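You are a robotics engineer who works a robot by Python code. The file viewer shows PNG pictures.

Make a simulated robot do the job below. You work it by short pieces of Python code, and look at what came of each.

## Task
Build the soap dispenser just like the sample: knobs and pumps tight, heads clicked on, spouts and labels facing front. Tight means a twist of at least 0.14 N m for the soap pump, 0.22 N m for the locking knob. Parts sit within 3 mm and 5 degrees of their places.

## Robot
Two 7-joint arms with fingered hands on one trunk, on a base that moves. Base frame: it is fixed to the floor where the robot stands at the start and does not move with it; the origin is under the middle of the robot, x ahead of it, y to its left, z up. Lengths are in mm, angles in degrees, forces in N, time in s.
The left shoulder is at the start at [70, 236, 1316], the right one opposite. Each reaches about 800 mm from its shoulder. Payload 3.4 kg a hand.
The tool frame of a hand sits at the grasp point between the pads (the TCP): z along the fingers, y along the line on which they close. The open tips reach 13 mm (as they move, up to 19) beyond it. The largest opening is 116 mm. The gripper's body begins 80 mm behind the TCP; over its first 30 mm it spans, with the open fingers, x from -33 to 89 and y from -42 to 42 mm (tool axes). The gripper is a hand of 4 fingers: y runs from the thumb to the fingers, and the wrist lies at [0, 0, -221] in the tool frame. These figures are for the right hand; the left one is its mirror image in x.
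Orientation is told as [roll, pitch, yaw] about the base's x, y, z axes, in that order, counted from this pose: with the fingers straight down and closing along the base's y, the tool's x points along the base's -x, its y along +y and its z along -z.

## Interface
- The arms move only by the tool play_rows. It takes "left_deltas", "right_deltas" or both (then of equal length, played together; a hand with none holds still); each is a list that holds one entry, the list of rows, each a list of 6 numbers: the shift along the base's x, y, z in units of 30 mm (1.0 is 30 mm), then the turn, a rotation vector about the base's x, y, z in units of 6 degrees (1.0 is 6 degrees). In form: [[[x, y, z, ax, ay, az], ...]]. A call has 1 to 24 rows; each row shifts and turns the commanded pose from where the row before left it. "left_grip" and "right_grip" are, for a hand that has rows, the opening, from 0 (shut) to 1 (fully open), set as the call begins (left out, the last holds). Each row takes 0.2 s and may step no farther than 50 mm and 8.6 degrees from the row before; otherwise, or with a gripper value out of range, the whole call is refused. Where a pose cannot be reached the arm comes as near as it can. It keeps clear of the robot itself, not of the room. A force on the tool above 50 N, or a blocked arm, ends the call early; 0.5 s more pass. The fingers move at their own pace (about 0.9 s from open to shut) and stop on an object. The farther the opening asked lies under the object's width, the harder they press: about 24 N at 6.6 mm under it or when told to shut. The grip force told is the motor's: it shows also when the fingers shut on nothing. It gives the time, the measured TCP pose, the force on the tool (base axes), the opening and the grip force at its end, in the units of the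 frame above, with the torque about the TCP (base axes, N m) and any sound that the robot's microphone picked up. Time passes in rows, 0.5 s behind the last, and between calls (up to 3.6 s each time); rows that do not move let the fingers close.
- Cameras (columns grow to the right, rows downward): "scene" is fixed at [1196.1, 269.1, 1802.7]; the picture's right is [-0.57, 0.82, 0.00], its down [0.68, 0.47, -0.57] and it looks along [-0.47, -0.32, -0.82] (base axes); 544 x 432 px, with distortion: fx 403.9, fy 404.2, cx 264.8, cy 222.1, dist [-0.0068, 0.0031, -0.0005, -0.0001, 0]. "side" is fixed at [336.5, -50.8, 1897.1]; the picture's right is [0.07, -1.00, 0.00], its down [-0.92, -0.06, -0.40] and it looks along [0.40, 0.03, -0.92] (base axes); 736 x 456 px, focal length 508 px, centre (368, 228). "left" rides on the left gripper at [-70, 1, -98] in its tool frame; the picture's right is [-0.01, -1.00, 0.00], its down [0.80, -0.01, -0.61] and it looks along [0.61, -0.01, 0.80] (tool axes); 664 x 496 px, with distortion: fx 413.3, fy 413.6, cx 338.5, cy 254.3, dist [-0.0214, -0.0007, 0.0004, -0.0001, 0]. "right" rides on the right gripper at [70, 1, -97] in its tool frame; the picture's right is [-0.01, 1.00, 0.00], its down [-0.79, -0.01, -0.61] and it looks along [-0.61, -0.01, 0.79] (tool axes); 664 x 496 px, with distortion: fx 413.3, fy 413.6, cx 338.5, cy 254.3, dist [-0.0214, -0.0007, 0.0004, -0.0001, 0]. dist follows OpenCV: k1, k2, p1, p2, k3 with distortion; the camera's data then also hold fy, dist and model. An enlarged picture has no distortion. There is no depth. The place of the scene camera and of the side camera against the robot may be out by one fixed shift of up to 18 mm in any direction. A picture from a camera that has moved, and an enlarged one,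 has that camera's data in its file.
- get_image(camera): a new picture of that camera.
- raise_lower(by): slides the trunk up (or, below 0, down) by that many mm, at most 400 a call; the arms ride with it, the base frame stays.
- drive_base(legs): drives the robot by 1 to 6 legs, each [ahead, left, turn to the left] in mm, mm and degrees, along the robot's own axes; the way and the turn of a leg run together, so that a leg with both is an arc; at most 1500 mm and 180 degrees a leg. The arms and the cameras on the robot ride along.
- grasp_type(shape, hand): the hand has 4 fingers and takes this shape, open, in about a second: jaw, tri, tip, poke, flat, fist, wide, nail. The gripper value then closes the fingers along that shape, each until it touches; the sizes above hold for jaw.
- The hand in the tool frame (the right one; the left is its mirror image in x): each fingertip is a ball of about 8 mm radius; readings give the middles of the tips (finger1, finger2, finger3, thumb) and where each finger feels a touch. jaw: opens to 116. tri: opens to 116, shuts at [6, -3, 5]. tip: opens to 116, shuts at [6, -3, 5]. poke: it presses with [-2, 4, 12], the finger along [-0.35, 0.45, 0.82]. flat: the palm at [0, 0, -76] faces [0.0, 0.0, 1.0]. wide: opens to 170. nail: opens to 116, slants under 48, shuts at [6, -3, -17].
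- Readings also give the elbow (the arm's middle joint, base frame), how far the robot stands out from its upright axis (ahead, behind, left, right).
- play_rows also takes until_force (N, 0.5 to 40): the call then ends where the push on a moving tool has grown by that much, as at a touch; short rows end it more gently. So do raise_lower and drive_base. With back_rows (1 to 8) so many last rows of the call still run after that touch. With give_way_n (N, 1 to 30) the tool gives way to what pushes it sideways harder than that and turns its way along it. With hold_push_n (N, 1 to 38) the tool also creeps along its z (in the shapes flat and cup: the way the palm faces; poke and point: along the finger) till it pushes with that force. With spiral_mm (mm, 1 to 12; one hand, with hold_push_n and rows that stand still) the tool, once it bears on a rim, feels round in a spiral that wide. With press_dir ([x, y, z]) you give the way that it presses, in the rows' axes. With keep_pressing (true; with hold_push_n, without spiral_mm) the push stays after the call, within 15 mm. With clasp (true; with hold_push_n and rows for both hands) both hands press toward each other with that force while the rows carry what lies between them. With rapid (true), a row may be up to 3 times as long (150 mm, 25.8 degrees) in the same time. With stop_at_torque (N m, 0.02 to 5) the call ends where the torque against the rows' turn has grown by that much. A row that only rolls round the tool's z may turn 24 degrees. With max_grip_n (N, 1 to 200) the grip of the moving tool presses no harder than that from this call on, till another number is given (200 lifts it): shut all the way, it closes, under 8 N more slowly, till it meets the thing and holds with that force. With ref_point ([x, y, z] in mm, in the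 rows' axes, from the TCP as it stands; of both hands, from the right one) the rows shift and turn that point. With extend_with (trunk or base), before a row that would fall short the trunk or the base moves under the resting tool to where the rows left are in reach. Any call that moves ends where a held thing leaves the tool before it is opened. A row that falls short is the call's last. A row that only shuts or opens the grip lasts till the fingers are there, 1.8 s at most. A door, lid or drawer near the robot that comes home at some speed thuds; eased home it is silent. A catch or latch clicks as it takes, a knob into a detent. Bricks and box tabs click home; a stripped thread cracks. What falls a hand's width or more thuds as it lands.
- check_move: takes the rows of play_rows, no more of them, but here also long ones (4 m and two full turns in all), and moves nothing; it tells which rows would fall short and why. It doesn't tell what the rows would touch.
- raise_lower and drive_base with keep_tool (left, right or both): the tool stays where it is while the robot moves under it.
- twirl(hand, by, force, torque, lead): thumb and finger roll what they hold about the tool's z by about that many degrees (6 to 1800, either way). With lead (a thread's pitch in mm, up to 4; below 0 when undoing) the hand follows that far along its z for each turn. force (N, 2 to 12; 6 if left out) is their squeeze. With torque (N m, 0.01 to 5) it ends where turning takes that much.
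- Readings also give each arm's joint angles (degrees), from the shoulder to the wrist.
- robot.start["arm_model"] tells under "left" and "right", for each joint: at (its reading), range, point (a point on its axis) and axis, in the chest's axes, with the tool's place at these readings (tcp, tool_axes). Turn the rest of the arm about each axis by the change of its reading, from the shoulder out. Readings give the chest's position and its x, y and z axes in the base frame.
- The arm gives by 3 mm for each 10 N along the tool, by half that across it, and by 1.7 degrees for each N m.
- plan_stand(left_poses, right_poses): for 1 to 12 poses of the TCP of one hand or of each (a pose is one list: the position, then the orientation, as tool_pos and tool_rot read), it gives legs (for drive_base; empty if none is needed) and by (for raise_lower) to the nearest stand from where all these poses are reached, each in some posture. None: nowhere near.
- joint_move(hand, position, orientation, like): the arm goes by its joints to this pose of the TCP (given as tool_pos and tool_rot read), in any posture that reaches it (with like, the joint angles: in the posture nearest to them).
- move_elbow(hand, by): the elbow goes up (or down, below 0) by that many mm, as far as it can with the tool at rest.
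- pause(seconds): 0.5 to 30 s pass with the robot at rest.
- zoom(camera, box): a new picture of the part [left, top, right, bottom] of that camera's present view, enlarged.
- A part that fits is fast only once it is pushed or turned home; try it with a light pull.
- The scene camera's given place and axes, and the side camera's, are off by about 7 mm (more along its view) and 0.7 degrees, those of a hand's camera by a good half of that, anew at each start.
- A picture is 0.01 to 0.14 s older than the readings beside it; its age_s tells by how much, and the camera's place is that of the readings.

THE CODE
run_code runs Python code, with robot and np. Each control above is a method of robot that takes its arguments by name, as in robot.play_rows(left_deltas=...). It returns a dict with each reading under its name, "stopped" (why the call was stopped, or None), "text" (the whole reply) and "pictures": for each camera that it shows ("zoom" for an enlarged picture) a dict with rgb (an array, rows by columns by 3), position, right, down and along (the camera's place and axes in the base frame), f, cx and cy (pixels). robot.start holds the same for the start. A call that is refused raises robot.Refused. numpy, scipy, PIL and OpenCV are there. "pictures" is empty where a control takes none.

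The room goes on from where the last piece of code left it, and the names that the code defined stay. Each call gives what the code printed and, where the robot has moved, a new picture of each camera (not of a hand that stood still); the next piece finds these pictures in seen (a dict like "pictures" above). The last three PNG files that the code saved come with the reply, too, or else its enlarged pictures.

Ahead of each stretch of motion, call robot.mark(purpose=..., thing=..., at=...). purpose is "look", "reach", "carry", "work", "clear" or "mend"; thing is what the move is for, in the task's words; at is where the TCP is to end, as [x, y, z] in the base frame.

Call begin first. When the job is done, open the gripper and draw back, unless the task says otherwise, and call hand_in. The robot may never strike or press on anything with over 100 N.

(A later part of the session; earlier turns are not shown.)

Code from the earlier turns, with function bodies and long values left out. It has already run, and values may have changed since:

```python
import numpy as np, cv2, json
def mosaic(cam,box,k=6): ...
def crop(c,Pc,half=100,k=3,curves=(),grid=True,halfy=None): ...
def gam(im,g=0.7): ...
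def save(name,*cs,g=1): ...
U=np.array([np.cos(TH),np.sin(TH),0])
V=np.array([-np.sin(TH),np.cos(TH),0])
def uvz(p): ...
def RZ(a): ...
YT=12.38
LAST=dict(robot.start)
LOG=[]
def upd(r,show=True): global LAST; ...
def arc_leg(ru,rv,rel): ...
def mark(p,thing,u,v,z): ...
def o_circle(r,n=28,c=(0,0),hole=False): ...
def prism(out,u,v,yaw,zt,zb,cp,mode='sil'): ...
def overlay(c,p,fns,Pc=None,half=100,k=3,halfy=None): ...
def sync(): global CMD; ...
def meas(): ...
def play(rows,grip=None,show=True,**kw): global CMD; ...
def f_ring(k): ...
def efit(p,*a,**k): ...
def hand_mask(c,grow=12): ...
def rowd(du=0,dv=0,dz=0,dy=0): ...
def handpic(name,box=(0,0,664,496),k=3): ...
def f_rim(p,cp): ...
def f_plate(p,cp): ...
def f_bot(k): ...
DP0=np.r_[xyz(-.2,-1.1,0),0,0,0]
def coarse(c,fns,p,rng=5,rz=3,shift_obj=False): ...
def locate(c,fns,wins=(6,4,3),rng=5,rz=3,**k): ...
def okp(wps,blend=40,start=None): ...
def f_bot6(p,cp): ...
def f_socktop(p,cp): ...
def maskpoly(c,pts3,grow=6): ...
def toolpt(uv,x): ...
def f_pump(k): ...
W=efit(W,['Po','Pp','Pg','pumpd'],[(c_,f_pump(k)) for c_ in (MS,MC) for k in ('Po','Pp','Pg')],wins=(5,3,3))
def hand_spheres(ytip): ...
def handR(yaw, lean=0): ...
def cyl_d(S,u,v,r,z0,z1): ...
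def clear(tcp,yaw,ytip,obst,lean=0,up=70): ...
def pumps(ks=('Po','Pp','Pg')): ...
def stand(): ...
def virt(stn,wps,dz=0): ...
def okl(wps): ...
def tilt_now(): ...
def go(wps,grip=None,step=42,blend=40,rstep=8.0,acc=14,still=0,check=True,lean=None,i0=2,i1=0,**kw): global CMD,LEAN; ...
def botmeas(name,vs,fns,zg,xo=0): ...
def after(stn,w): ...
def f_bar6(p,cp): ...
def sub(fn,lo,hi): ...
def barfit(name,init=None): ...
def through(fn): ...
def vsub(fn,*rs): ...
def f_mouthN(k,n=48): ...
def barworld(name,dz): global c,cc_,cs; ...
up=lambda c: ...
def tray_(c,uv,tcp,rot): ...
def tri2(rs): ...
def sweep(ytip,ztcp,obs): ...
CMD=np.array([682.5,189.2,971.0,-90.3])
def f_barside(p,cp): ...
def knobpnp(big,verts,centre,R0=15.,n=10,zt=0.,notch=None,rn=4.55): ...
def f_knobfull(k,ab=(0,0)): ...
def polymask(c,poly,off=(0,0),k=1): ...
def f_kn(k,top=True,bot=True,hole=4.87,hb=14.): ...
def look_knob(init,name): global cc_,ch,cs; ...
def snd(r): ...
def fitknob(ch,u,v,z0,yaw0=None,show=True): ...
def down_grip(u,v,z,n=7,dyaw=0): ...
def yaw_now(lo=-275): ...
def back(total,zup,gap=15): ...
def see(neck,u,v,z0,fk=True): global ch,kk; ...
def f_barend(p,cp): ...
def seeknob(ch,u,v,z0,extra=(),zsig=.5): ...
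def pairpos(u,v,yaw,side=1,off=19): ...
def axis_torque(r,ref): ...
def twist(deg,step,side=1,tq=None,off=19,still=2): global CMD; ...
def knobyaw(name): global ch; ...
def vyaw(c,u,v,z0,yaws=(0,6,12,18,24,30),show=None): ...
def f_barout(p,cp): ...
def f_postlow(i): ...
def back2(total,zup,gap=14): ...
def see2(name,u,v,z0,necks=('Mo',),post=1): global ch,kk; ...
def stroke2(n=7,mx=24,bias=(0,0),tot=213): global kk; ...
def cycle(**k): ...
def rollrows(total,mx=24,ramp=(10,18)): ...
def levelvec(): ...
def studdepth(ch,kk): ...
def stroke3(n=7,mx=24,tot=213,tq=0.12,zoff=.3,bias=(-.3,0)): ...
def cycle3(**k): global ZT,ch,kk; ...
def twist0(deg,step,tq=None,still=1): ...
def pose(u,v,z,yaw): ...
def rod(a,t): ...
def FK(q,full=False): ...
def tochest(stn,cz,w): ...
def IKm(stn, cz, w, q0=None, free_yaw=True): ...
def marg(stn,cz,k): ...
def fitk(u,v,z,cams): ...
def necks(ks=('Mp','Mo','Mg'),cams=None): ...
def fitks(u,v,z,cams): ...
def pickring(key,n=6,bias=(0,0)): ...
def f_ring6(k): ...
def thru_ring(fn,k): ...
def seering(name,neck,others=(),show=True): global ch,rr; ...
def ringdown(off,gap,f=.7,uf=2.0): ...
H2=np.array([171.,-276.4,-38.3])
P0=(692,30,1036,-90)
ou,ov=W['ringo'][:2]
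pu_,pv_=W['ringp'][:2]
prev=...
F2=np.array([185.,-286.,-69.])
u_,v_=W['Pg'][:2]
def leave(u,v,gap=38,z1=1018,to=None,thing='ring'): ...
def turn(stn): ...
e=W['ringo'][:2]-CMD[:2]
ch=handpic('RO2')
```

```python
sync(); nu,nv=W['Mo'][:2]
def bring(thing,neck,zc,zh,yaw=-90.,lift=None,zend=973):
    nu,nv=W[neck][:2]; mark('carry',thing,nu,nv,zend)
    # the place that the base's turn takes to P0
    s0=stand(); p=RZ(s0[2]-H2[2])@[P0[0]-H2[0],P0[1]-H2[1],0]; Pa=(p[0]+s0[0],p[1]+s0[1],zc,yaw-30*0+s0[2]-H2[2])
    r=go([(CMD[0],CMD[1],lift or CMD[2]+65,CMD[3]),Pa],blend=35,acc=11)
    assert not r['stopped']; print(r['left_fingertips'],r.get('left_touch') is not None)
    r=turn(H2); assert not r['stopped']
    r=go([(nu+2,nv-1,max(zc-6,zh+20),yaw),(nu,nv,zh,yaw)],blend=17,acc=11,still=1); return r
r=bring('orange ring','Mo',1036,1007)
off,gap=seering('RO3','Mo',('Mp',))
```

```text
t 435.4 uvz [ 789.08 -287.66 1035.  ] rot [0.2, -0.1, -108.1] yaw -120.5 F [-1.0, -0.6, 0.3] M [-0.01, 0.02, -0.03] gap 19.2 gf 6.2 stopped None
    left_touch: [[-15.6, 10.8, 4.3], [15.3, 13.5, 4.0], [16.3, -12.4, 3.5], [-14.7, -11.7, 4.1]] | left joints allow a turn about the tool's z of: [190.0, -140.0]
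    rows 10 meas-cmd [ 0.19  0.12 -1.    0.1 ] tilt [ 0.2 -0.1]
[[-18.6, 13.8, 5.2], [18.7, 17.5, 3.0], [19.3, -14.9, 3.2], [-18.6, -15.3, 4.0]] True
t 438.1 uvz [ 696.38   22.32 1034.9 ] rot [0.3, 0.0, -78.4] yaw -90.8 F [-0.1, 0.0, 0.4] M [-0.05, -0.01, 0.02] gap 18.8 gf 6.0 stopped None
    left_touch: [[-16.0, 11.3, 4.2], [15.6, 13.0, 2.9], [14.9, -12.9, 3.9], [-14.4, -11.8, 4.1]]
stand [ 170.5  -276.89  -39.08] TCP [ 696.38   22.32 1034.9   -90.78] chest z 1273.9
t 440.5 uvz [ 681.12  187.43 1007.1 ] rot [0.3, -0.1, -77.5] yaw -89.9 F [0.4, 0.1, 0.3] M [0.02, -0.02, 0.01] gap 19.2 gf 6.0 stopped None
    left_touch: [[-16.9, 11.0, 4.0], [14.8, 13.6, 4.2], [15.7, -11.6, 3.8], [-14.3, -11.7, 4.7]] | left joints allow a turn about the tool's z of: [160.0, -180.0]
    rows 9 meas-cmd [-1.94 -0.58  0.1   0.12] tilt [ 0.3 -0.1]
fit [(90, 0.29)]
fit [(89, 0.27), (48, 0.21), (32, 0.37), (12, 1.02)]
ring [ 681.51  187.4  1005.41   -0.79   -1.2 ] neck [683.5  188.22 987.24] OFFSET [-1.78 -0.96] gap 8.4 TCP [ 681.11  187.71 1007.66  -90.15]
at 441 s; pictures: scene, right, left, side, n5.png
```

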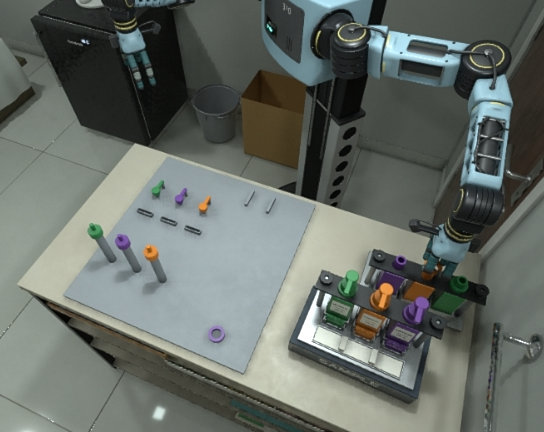

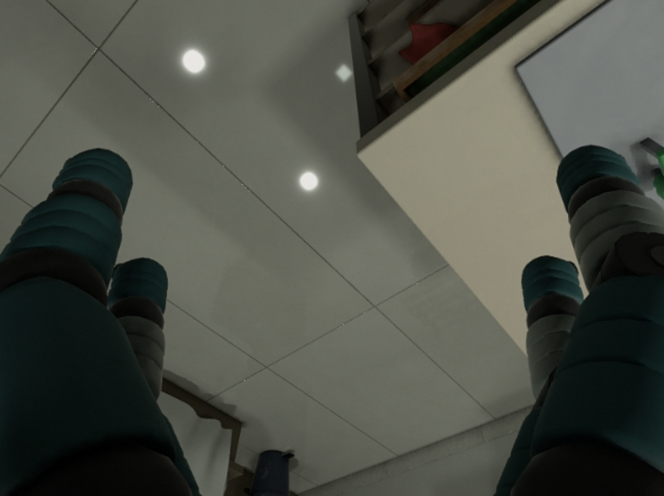

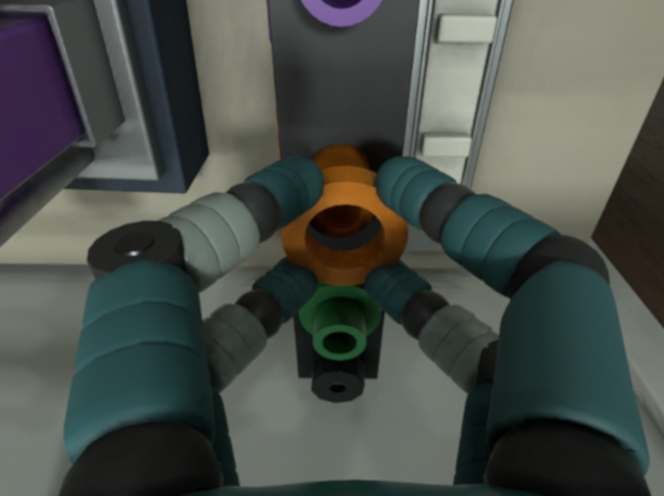

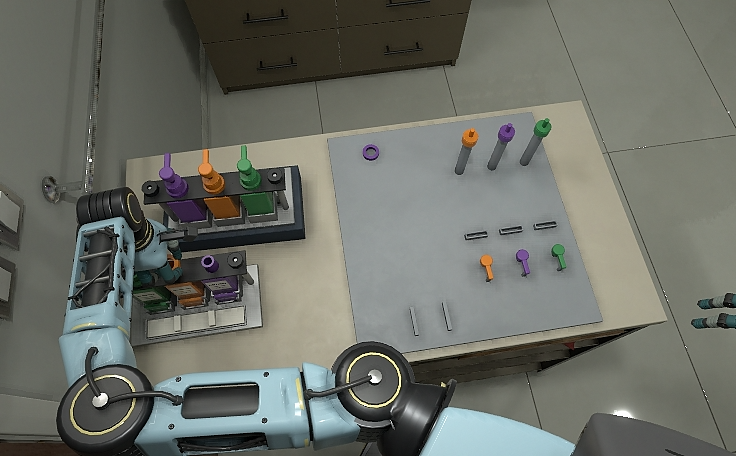

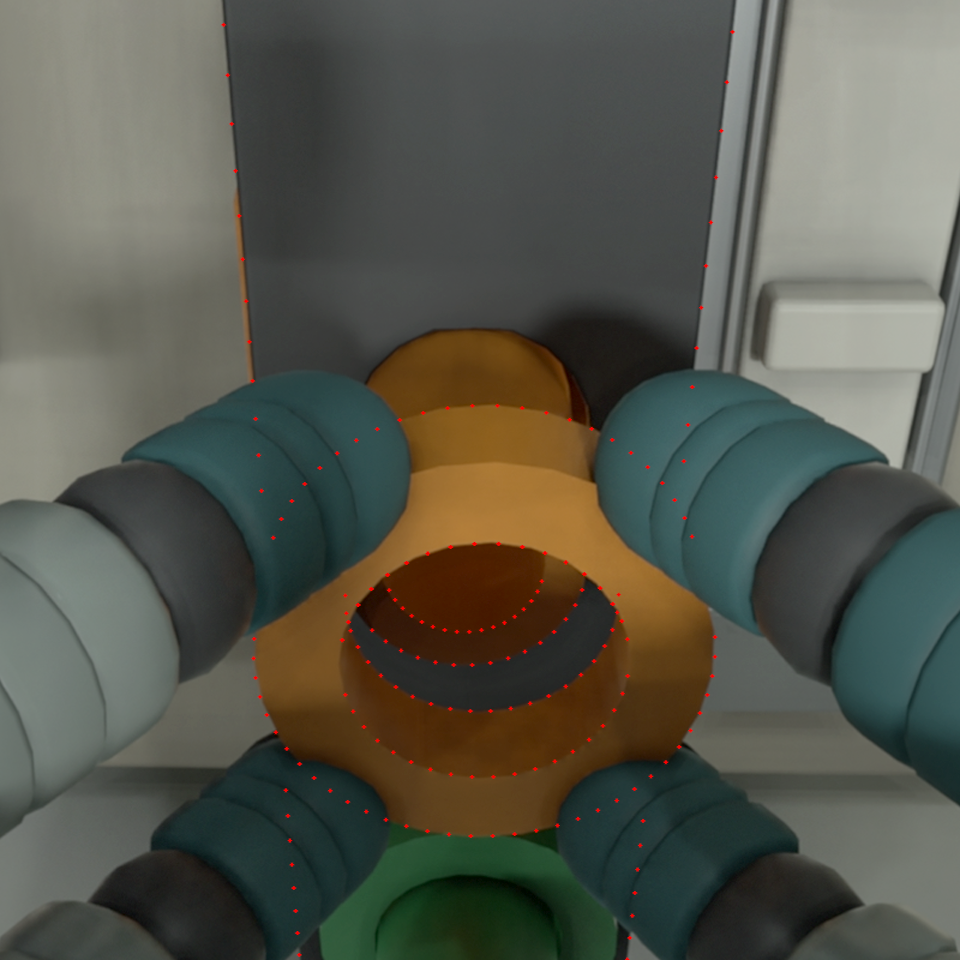

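```python
def ringapproach(name,neck,others,off,gap,f=.75):
    dz=gap-3.0
    r=play([rowd(-off[0]*f*.6,-off[1]*f*.6,-dz*.55),rowd(-off[0]*f*.4,-off[1]*f*.4,-dz*.45),[0.]*6])
    return seering(name,neck,others)
off,gap=ringapproach('RO4','Mo',('Mp',),off,gap)
if np.linalg.norm(off)<1.6:
    r=ringdown(off,gap,f=.6)
    ch=handpic('RO5'); save('n4',crop(ch,[1030,690],400,1.1,halfy=330),g=.7)
```

```text
t 441.8 uvz [ 682.99  187.53 1000.9 ] rot [0.3, -0.1, -77.5] yaw -89.9 F [0.2, -0.3, 0.3] M [0.0, -0.01, -0.03] gap 18.8 gf 6.1 stopped None
    left_touch: [[-16.1, 10.9, 4.5], [14.7, 12.9, 4.7], [14.8, -12.7, 4.1], [-15.4, -12.0, 3.6]] | left joints allow a turn about the tool's z of: [160.0, -180.0]
fit [(89, 0.26)]
fit [(88, 0.28), (48, 0.32), (35, 0.38), (12, 0.92)]
ring [683.42 188.16 999.65  -0.75  -1.15] neck [683.51 188.22 987.24] OFFSET [ 0.1  -0.19] gap 2.6 TCP [ 683.01  188.42 1001.99  -90.17]
t 443.5 uvz [684.06 189.14 999.5 ] rot [0.3, -0.1, -77.5] yaw -89.9 F [-0.3, -0.7, 0.3] M [0.01, 0.03, 0.0] gap 19.6 gf 6.1 stopped stopped in row 6 (left hand): the force on the tool changed by as much as was asked; the commanded pose now lies on the row's line, as far along as the tool got
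    left_touch: [[-16.7, 12.2, 4.1], [15.5, 13.3, 3.6], [15.4, -12.5, 3.3], [-15.6, -12.2, 4.2]] | left joints allow a turn about the tool's z of: [160.0, -180.0] | stopped in row 6 (left hand): the force on the tool changed by as much as was asked; the commanded pose now lies on the row's line, as far along as the tool got
[684.06 189.14 999.5  -89.88] [[-18.6, 13.8, 5.2], [18.7, 17.5, 3.0], [19.4, -14.5, 2.9], [-18.6, -15.3, 4.0]]
at 443 s; pictures: scene, left, side, n5.png, n4.png
```

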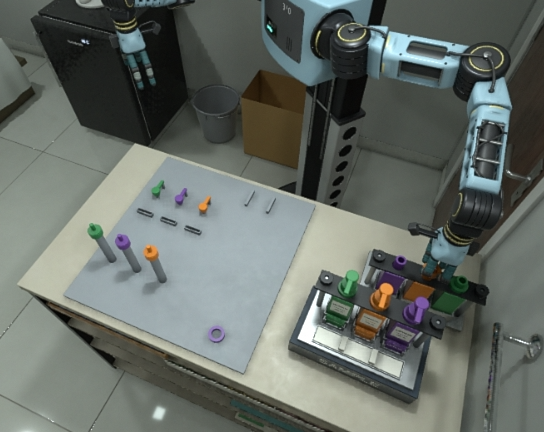

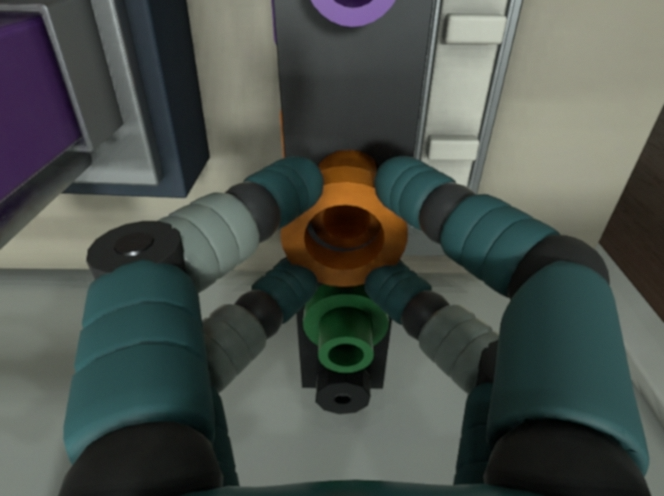

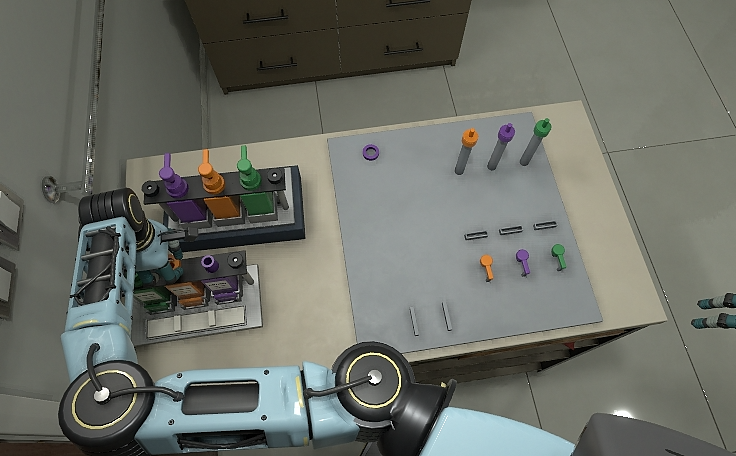

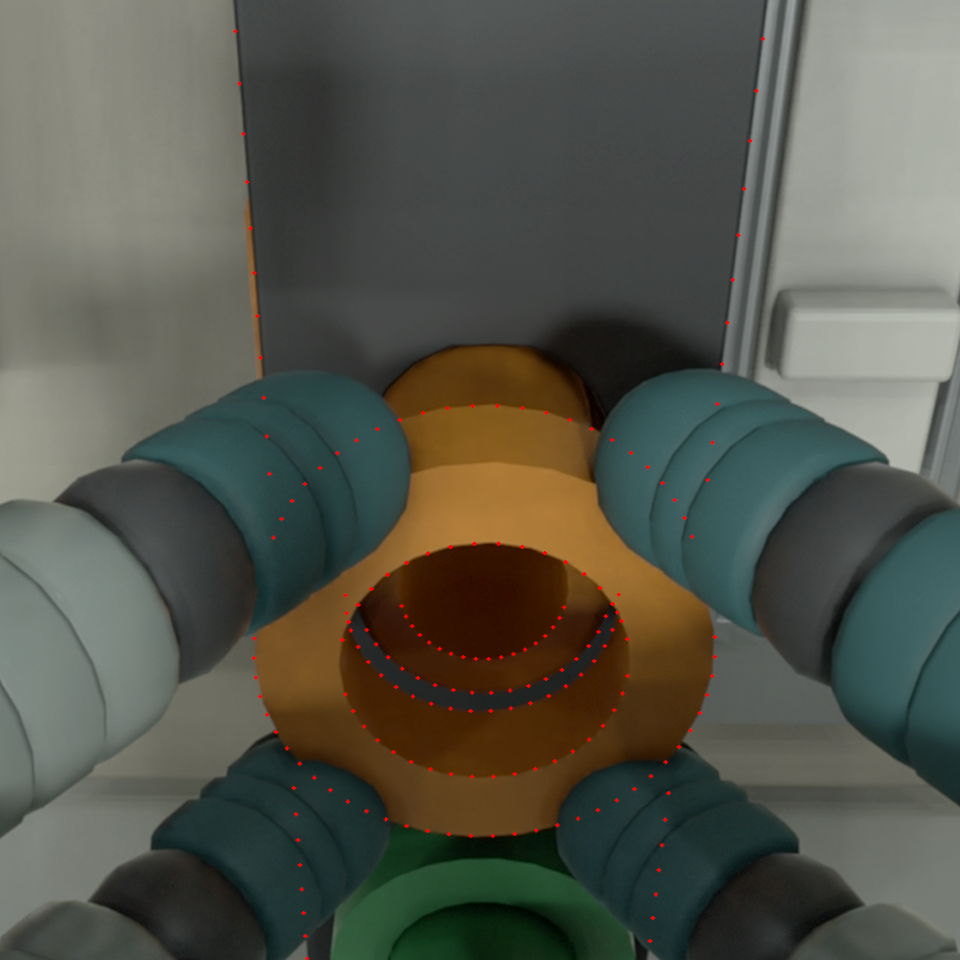

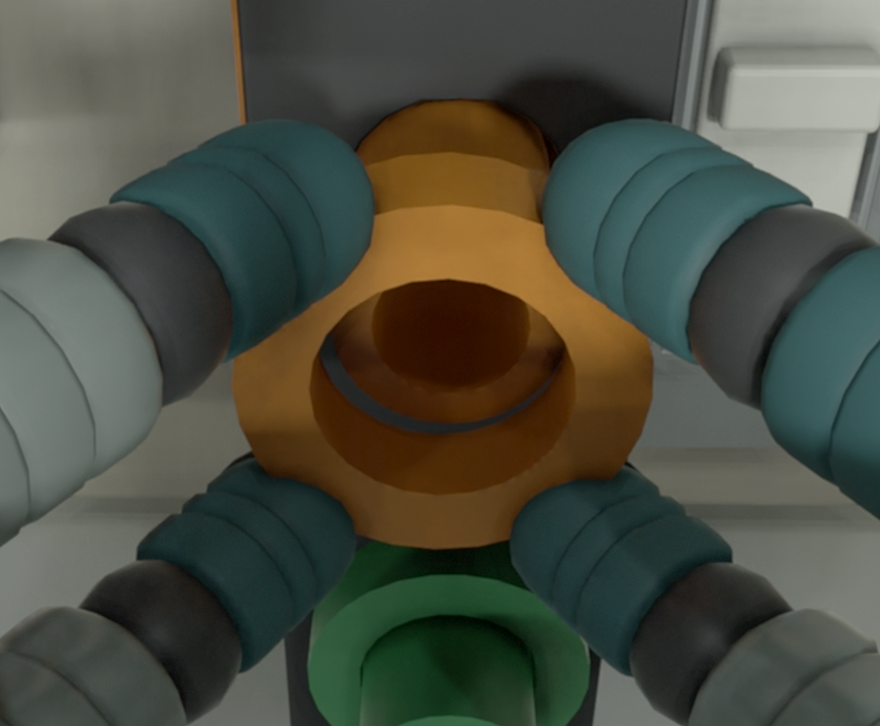

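```python
off,gap=seering('RO6','Mo',('Mp',),show=False)
r=play([rowd(-off[0]*.65,-off[1]*.65,.2),[0.]*6]+[rowd(0,0,-.8)]*2+[rowd(0,0,-1.3)]*2+[rowd(0,0,-4.3)]*5+[rowd(0,0,-1.5)]+[rowd(0,0,-.8)]*4,until_force=2.2); print(meas())
ch=handpic('RO7'); save('n4',crop(ch,[1030,690],400,1.1,halfy=330),g=.7)
```

```text
fit [(93, 0.28)]
fit [(92, 0.3), (48, 0.36), (29, 0.23), (12, 0.84)]
ring [684.39 188.62 997.97  -0.62  -0.5 ] neck [683.55 188.3  987.24] OFFSET [0.93 0.22] gap 0.9 TCP [ 683.85  188.89 1000.    -90.15]
t 446.9 uvz [684.14 188.1  971.4 ] rot [0.2, -0.1, -77.5] yaw -89.9 F [0.3, 0.1, -0.1] M [-0.02, 0.02, -0.03] gap 19.5 gf 5.7 stopped stopped in row 15 (left hand): the force on the tool changed by as much as was asked; the commanded pose now lies on the row's line, as far along as the tool got
    left_touch: [[-16.2, 11.4, 4.3], [14.1, 13.3, 4.1], [14.7, -11.4, 2.7], [-15.1, -11.6, 3.6]] | left joints allow a turn about the tool's z of: [160.0, -180.0] | stopped in row 15 (left hand): the force on the tool changed by as much as was asked; the commanded pose now lies on the row's line, as far along as the tool got
[684.14 188.1  971.4  -89.88]
at 447 s; pictures: scene, left, side, n4.png
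```

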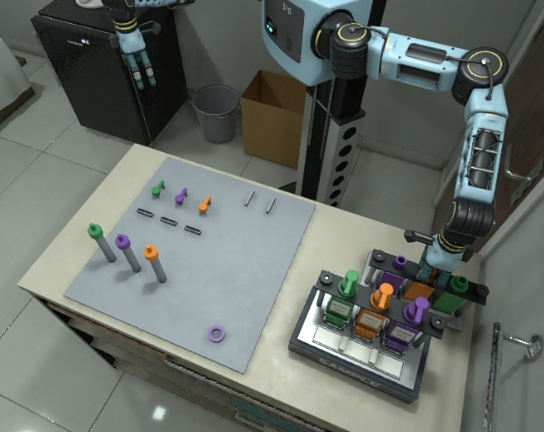

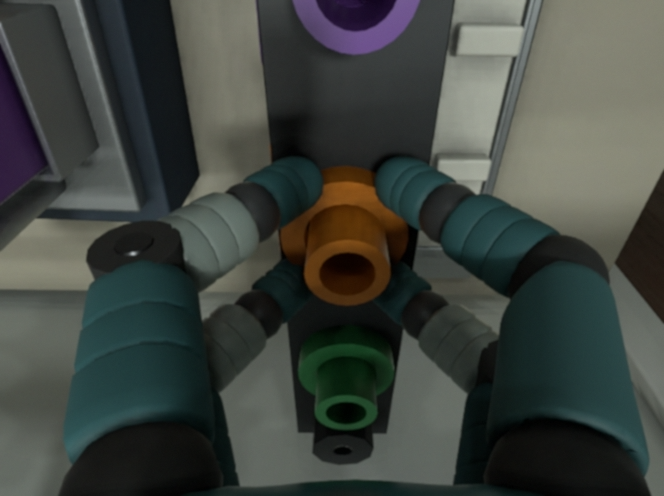

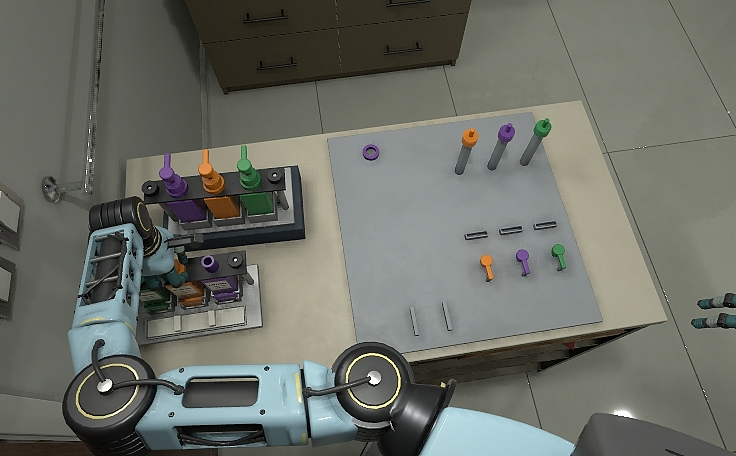

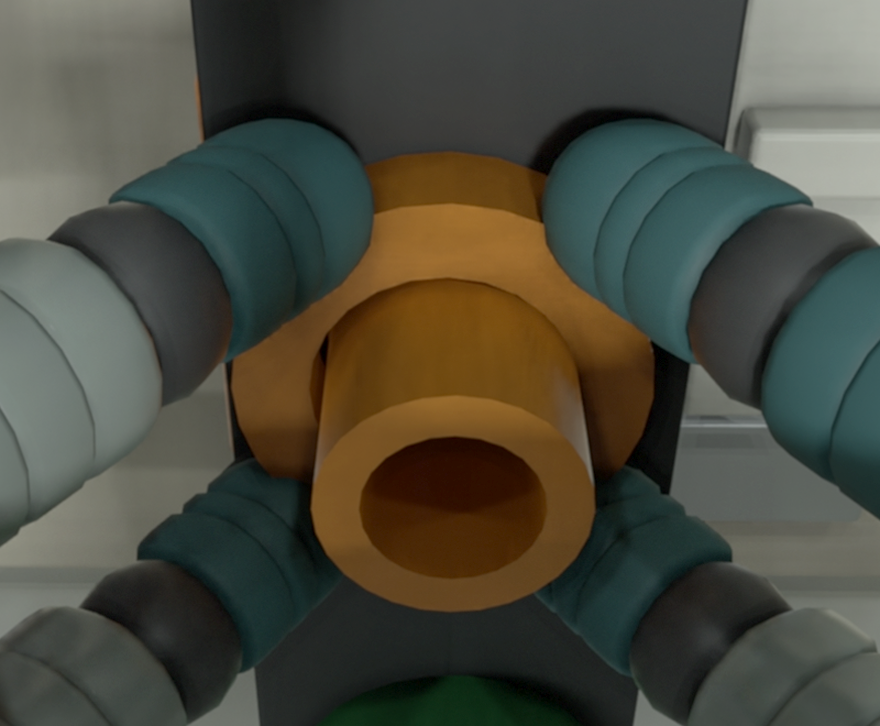

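```python
r=leave(684,188,thing='orange ring')
qu,qv=W['ringp'][:2]
mark('reach','purple ring',qu,qv,843)
r=turn(F2); assert not r['stopped']
r=go([(930,-245,960,-121),(qu+1,qv,905,-121),(qu+1,qv,872,-121)],still=1,blend=40)
ch=handpic('RP1'); hand_mask(ch); locate(ch,[f_ring('ringp')])
save('n5',overlay(ch,W,[f_ring('ringp')],Pc=[996,744],half=990,k=0.4,halfy=740))
print(LAST['left_joint angles'],uvz(np.array(LAST['left_elbow'])))
e=W['ringp'][:2]-CMD[:2]; print(e)
assert np.abs(e).max()<6 and abs(CMD[2]-872)<5
r=pickring('ringp',bias=-np.clip(e*.4,-1,1))
ch=handpic('RP2'); save('n4',crop(ch,[1030,690],400,1,halfy=300),g=.7)
```

```text
t 448.2 uvz [684.16 188.2  971.3 ] rot [0.3, -0.1, -77.5] yaw -89.9 F [1.0, -0.3, -0.8] M [0.01, -0.01, -0.02] gap 37.7 gf 0.3 stopped None
    left_mean force: [-0.02, 0.04, 0.16] | left joints allow a turn about the tool's z of: [160.0, -180.0]
t 450.1 uvz [ 692.81   29.86 1037.7 ] rot [0.3, 0.0, -77.4] yaw -89.8 F [-0.9, 0.2, -0.1] M [0.0, -0.02, 0.02] gap 37.2 gf 0.1 stopped None
    left joints allow a turn about the tool's z of: [190.0, -150.0]
    rows 7 meas-cmd [ 0.81 -0.14  1.7   0.22] tilt [0.3 0. ]
t 452.4 uvz [ 789.58 -275.08 1038.  ] rot [0.4, 0.0, -107.0] yaw -119.4 F [0.0, 0.3, 0.1] M [0.02, -0.01, -0.03] gap 37.2 gf 0.0 stopped None
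stand [ 187.67 -286.81  -68.58] TCP [ 789.58 -275.08 1038.   -119.38] chest z 1272.9
t 454.9 uvz [ 963.11 -234.54  872.3 ] rot [0.0, -0.1, -108.7] yaw -121.1 F [-0.6, -0.2, 0.6] M [0.05, 0.02, 0.01] gap 37.2 gf 0.1 stopped None
    left joints allow a turn about the tool's z of: [150.0, -190.0]
    rows 10 meas-cmd [-1.62  1.71  0.3  -0.08] tilt [-0.  -0.1]
fit [(52, 0.18)]
dp [-0.72 -0.01  0.98] [ 0.01  0.   -0.  ] sd [0.1  0.12 0.23 0.14 0.14 0.15]
true TCP [ 963.76 -234.81  872.78 -121.12]
[64.5, 85.9, -115.6, 41.5, 131.9, -57.3, -19.2] [ 697.63 -200.53 1240.2 ]
[-0.03 -1.44]
t 456.3 uvz [ 966.24 -237.99  842.7 ] rot [0.1, -0.2, -108.7] yaw -121.1 F [0.4, -0.4, -0.3] M [-0.03, 0.01, -0.02] gap 37.2 gf 0.1 stopped None
    left joints allow a turn about the tool's z of: [150.0, -200.0]
None
t 458.0 uvz [ 965.85 -237.91  842.4 ] rot [0.1, -0.2, -108.7] yaw -121.1 F [0.2, -0.4, 0.2] M [0.01, -0.01, -0.03] gap 17.3 gf 6.5 stopped None
    left_mean force: [-0.08, -0.1, 0.29] | left_touch: [[-14.7, 12.1, 4.8], [14.4, 12.7, 4.3], [15.6, -14.2, 3.6], [-15.4, -11.2, 5.0]] | left joints allow a turn about the tool's z of: [150.0, -200.0]
    tips [[-18.7, 16.0, 4.1], [19.2, 15.9, 3.7], [18.9, -17.7, 3.3], [-18.9, -13.5, 3.7]]
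[[-14.7, 12.1, 4.8], [14.4, 12.7, 4.3], [15.6, -14.2, 3.6], [-15.4, -11.2, 5.0]]
at 458 s; pictures: scene, right, left, side, n5.png, n4.png
```

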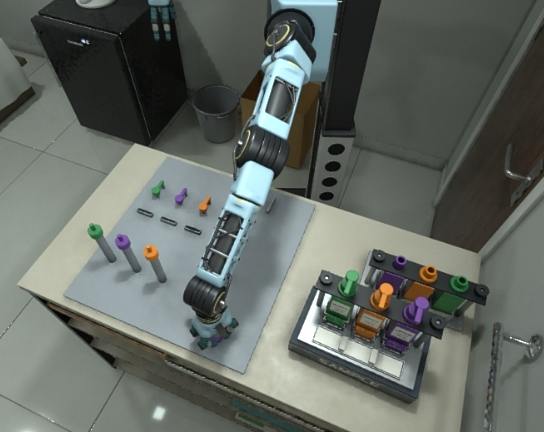

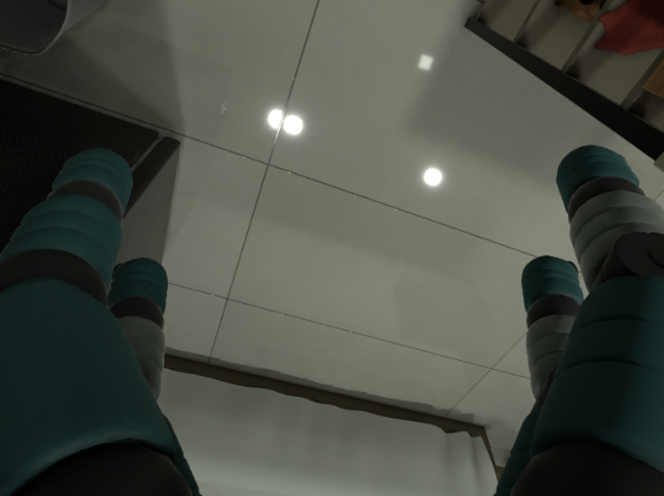

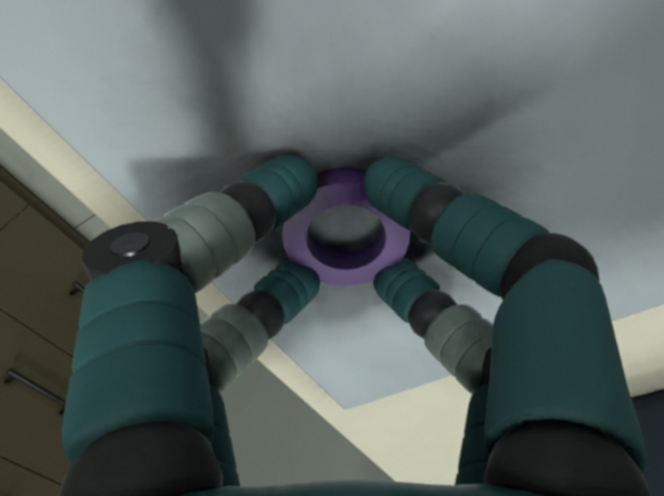

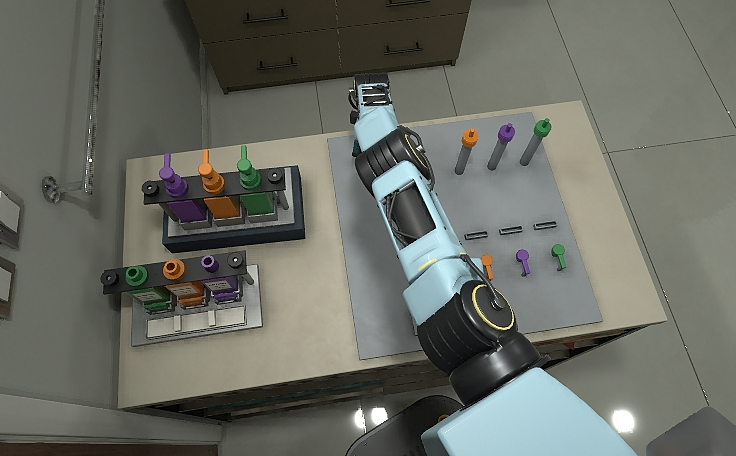

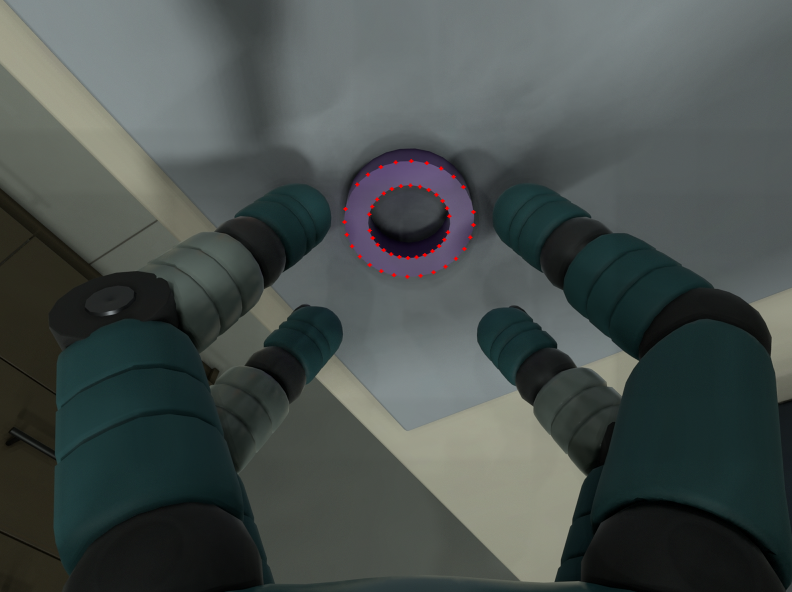

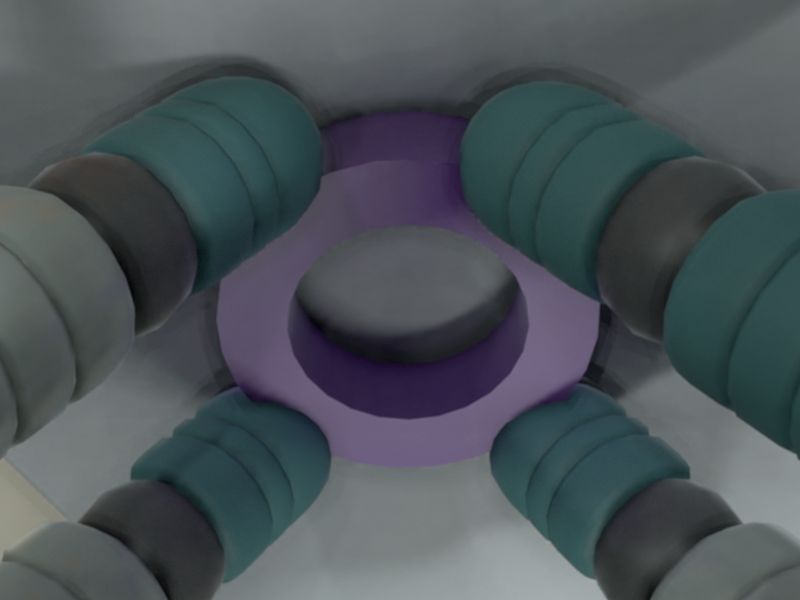

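```python
sync()
def bring(thing,neck,zc,zh,yaw=-90.,lift=None,zend=973,bias=(1.2,.5)):
    nu,nv=W[neck][:2]+np.array(bias); mark('carry',thing,*W[neck][:2],zend)
    s0=stand(); p=RZ(s0[2]-H2[2])@[P0[0]-H2[0],P0[1]-H2[1],0]; Pa=(p[0]+s0[0],p[1]+s0[1],zc,yaw+s0[2]-H2[2])
    r=go([(CMD[0],CMD[1],lift or CMD[2]+65,CMD[3]),Pa],blend=35,acc=11)
    assert not r['stopped']; print(r['left_fingertips'],r.get('left_touch') is not None)
    r=turn(H2); assert not r['stopped']
    r=go([(nu+1,nv-1,max(zc-6,zh+20),yaw),(nu,nv,zh,yaw)],blend=17,acc=11,still=1); return r
r=bring('purple ring','Mp',1036,1006)
off,gap=seering('RP3','Mp',('Mo',))
off,gap=ringapproach('RP4','Mp',('Mo',),off,gap,f=.55)
if np.linalg.norm(off)<1.6:
    r=ringdown(off,gap,f=.45)
    ch=handpic('RP5'); save('n4',crop(ch,[1030,690],400,1.1,halfy=330),g=.7)
```

```text
t 460.6 uvz [ 791.53 -283.49 1036.3 ] rot [0.4, -0.1, -107.6] yaw -120.0 F [-0.6, 0.8, -0.4] M [0.02, 0.01, 0.0] gap 16.0 gf 6.1 stopped None
    left_touch: [[-14.8, 11.8, 3.6], [15.1, 11.4, 4.4], [15.6, -14.0, 3.6], [-16.7, -10.6, 4.2]] | left joints allow a turn about the tool's z of: [190.0, -150.0]
    rows 10 meas-cmd [-0.56  1.42  0.3   0.3 ] tilt [ 0.4 -0.1]
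[[-18.7, 16.0, 4.1], [19.2, 16.1, 3.7], [18.9, -17.7, 3.3], [-18.9, -13.5, 3.7]] True
t 462.6 uvz [ 693.5    30.22 1036.4 ] rot [0.4, -0.1, -77.7] yaw -90.1 F [-0.8, -1.3, -0.4] M [0.01, 0.01, 0.03] gap 16.0 gf 5.9 stopped None
    left_touch: [[-14.6, 12.7, 4.1], [15.5, 12.0, 3.9], [15.0, -14.1, 4.5], [-16.4, -10.8, 3.5]]
stand [ 170.45 -274.32  -38.38] TCP [ 693.5    30.22 1036.4   -90.08] chest z 1275.9
t 464.2 uvz [ 683.65  121.04 1007.  ] rot [0.3, -0.2, -77.7] yaw -90.1 F [0.4, -0.5, -1.0] M [0.0, -0.01, 0.02] gap 16.0 gf 5.9 stopped None
    left_touch: [[-15.3, 12.3, 4.8], [14.7, 11.3, 3.9], [15.3, -13.1, 4.0], [-16.8, -10.8, 3.4]] | left joints allow a turn about the tool's z of: [180.0, -200.0]
    rows 7 meas-cmd [-0.44  1.38  1.   -0.08] tilt [ 0.3 -0.2]
fit [(93, 0.27)]
fit [(93, 0.26), (81, 0.29), (29, 0.43), (76, 0.7)]
ring [ 681.75  119.85 1005.03   -1.23   -0.11] neck [682.85 119.08 987.23] OFFSET [-1.09  0.56] gap 8.0 TCP [ 681.96  120.02 1007.77  -90.36]
t 464.9 uvz [ 682.91  119.57 1001.4 ] rot [0.4, -0.1, -77.7] yaw -90.1 F [0.6, -0.2, 0.5] M [-0.03, 0.01, 0.02] gap 16.0 gf 5.8 stopped None
    left_touch: [[-15.1, 10.9, 3.9], [15.1, 12.3, 4.5], [14.9, -12.9, 3.6], [-17.1, -11.3, 4.2]] | left joints allow a turn about the tool's z of: [180.0, -200.0]
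fit [(93, 0.26)]
fit [(93, 0.28), (84, 0.23), (33, 0.3), (75, 1.19)]
ring [682.75 118.53 999.97  -1.08   0.04] neck [682.92 119.01 987.22] OFFSET [-0.18 -0.67] gap 2.9 TCP [ 682.98  118.7  1002.7   -90.39]
t 468.2 uvz [683.76 118.77 973.1 ] rot [0.4, -0.1, -77.7] yaw -90.1 F [-0.1, 0.8, -1.0] M [-0.01, 0.02, -0.01] gap 16.0 gf 6.6 stopped stopped in row 14 (left hand): the force on the tool changed by as much as was asked; the commanded pose now lies on the row's line, as far along as the tool got
    left_touch: [[-14.5, 12.8, 4.3], [15.0, 11.6, 4.1], [15.5, -12.5, 4.4], [-17.3, -10.6, 3.8]] | left joints allow a turn about the tool's z of: [180.0, -200.0] | stopped in row 14 (left hand): the force on the tool changed by as much as was asked; the commanded pose now lies on the row's line, as far along as the tool got
[683.76 118.77 973.1  -90.08] [[-18.7, 16.0, 4.1], [19.2, 16.1, 3.7], [19.0, -17.1, 3.9], [-18.9, -13.5, 3.7]]
at 468 s; pictures: scene, right, left, side, n5.png, n4.png
```

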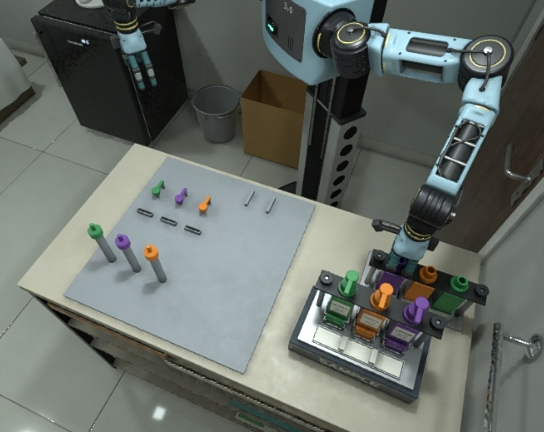

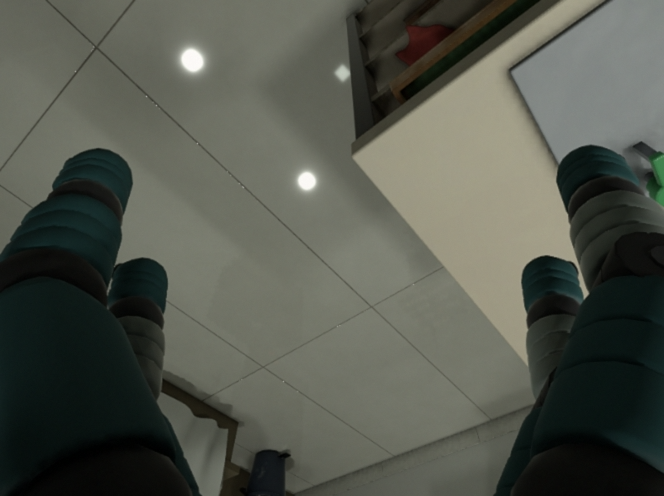

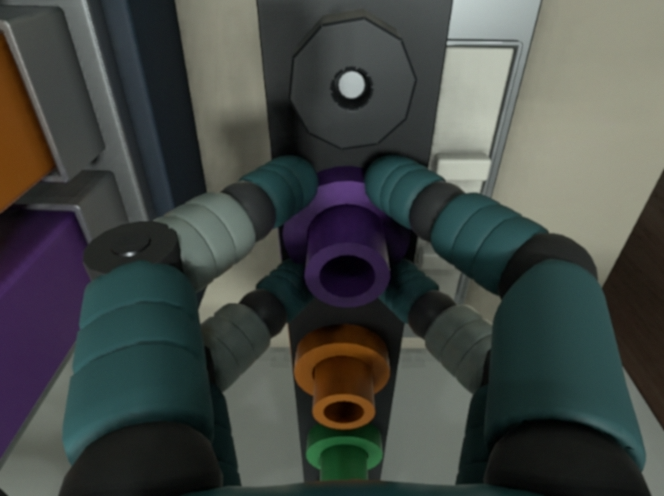

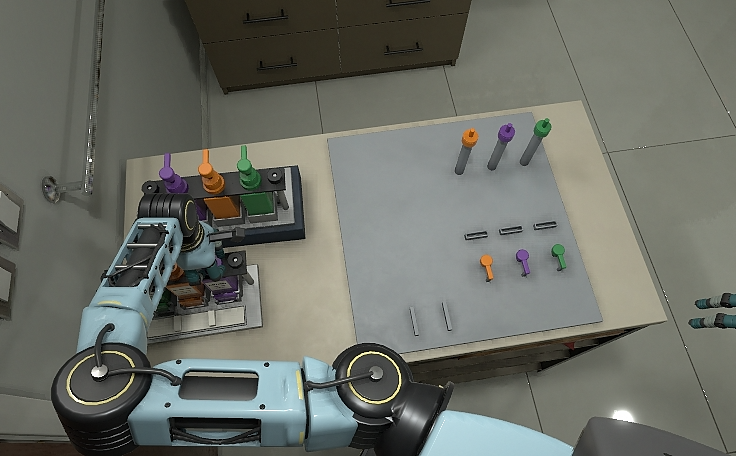

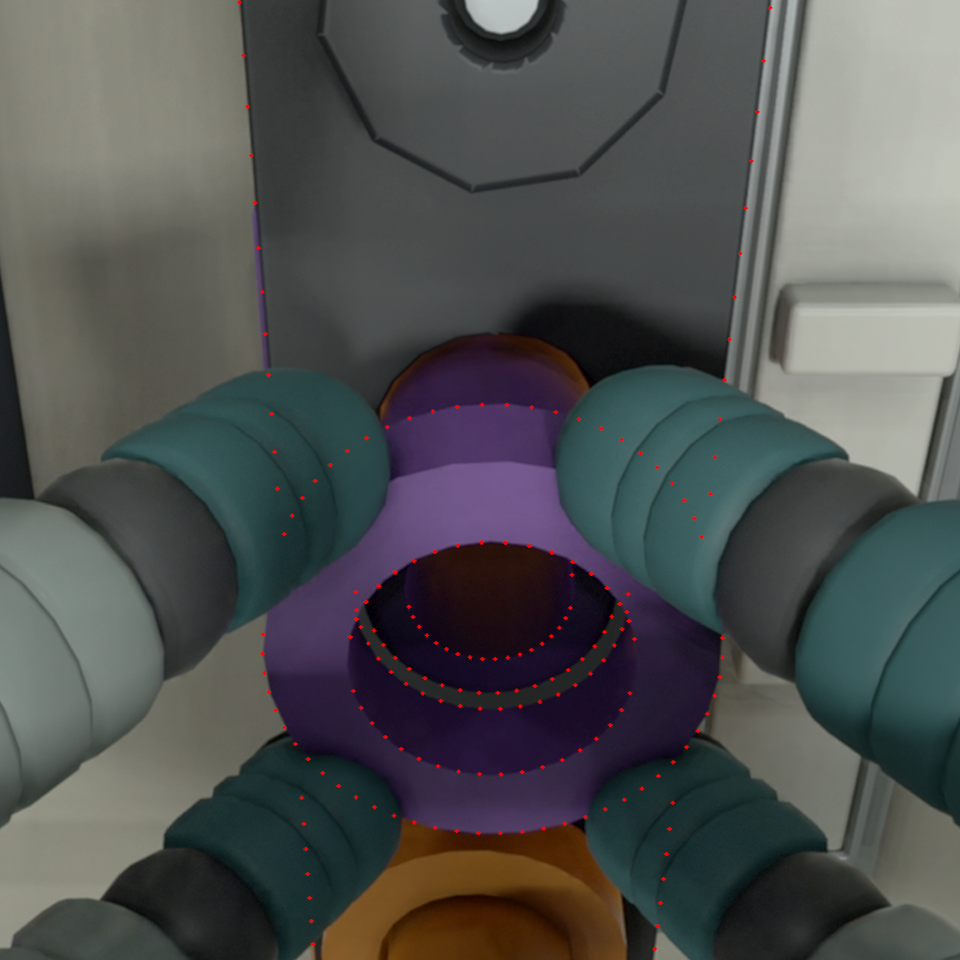

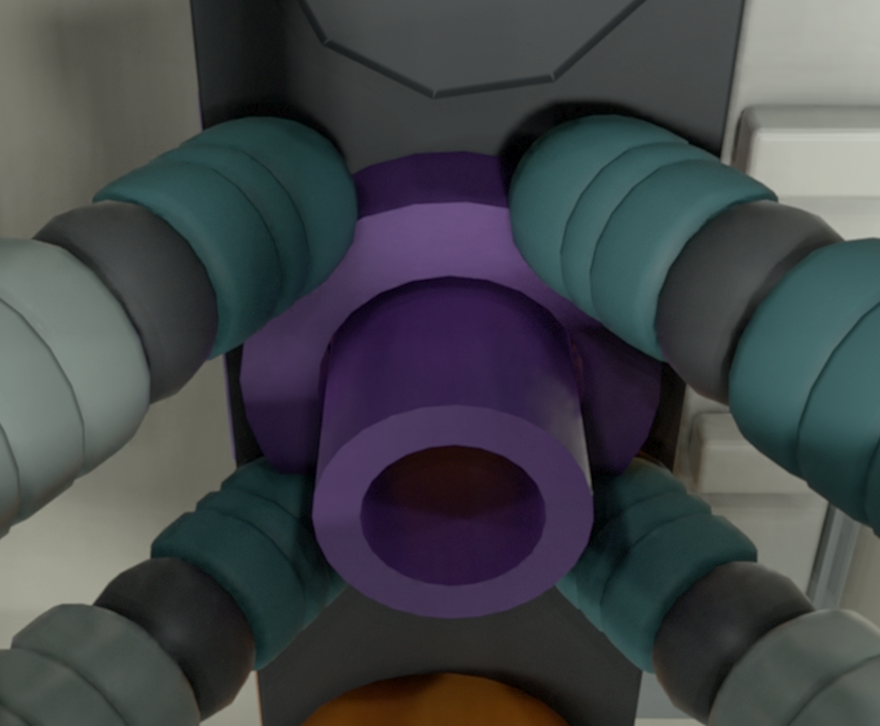

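```python
r=leave(684,119,thing='purple ring')
gu,gv=W['Pg'][:2]
mark('reach','green soap pump',gu,gv,978)
r=turn(F2); assert not r['stopped']
wps=[(gu-22,gv+40,1052,-42),(gu,gv,1040,-31),(gu,gv,1010,-31)]
print(okp(wps))
r=go(wps,still=1,blend=[50,15])
ch=handpic('PG1'); hand_mask(ch); ch['dp']=DP0.copy()
save('n5',overlay(ch,W,[f_pump('Pg'),f_pump('Pp')],Pc=[996,744],half=990,k=0.55,halfy=740))
print(LAST['left_joint angles'],uvz(np.array(LAST['left_elbow'])))
MD_s=mosaic('side',[95,245,270,345],6); MD_c=mosaic('scene',[360,238,500,325],6); necks(cams=[MD_s,MD_c])
for k,n_ in (('ringp','Mp'),('ringo','Mo'),('ringg','Mg')):
    p=dict(W); p['x']=np.r_[W[n_][:2],969.3]
    def fo(p,cp):
        P,Tn,w=prism(o_circle(19.95,40),*p['x'][:2],0,p['x'][2],0,cp,'top'); X=P+(cp-P)*((987.3-P[:,2])/(cp[2]-P[:,2]))[:,None]
        return P,Tn,w*(np.hypot(X@U-W[n_][0],X@V-W[n_][1])>14)
    q=efit(p,['x'],[(MD_s,fo),(MD_c,fo)],wins=(6,4,3),thr=1,verbose=False); print(k,q['x'])
save('n3',gam(MD_s['rgb'],.7),gam(MD_c['rgb'],.7))
```

```text
t 469.4 uvz [684.14 118.17 972.2 ] rot [0.4, -0.1, -77.7] yaw -90.1 F [-0.8, 0.0, 0.8] M [0.01, 0.0, 0.05] gap 40.9 gf 0.0 stopped None
    left_mean force: [-0.25, -0.13, 0.11] | left joints allow a turn about the tool's z of: [180.0, -200.0]
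t 471.1 uvz [ 691.96   30.66 1034.1 ] rot [0.4, 0.0, -77.7] yaw -90.1 F [1.4, -0.2, 0.5] M [0.0, -0.03, -0.02] gap 40.3 gf 0.0 stopped None
    left joints allow a turn about the tool's z of: [190.0, -150.0]
    rows 6 meas-cmd [-0.04  0.66 -1.9  -0.08] tilt [ 0.4 -0. ]
t 473.2 uvz [ 790.12 -290.35 1034.2 ] rot [0.3, -0.2, -108.5] yaw -120.9 F [-0.1, -0.1, -0.6] M [0.0, 0.01, -0.02] gap 40.3 gf 0.0 stopped None
stand [ 183.52 -287.53  -69.58] TCP [ 790.12 -290.35 1034.2  -120.88] chest z 1275.7
every row is in reach
t 476.5 uvz [ 884.87 -597.51 1009.6 ] rot [0.5, -0.1, -18.5] yaw -30.9 F [0.3, 0.1, -0.1] M [0.0, -0.03, 0.0] gap 40.3 gf 0.1 stopped None
    left joints allow a turn about the tool's z of: [280.0, -60.0]
    rows 15 meas-cmd [ 1.31 -0.86 -0.4   0.12] tilt [ 0.5 -0.1]
[72.4, 54.8, -63.2, 43.7, 73.8, -91.1, 115.0] [ 689.66 -358.6  1236.6 ]
Mp [682.89 119.16 987.24]
Mo [683.07 188.02 987.25]
Mg [682.04 258.26 987.28]
ringp [682.78 118.34 969.79]
ringo [683.78 188.23 969.82]
ringg [681.86 258.35 969.88]
at 477 s; pictures: scene, right, left, side, n5.png, n3.png
```

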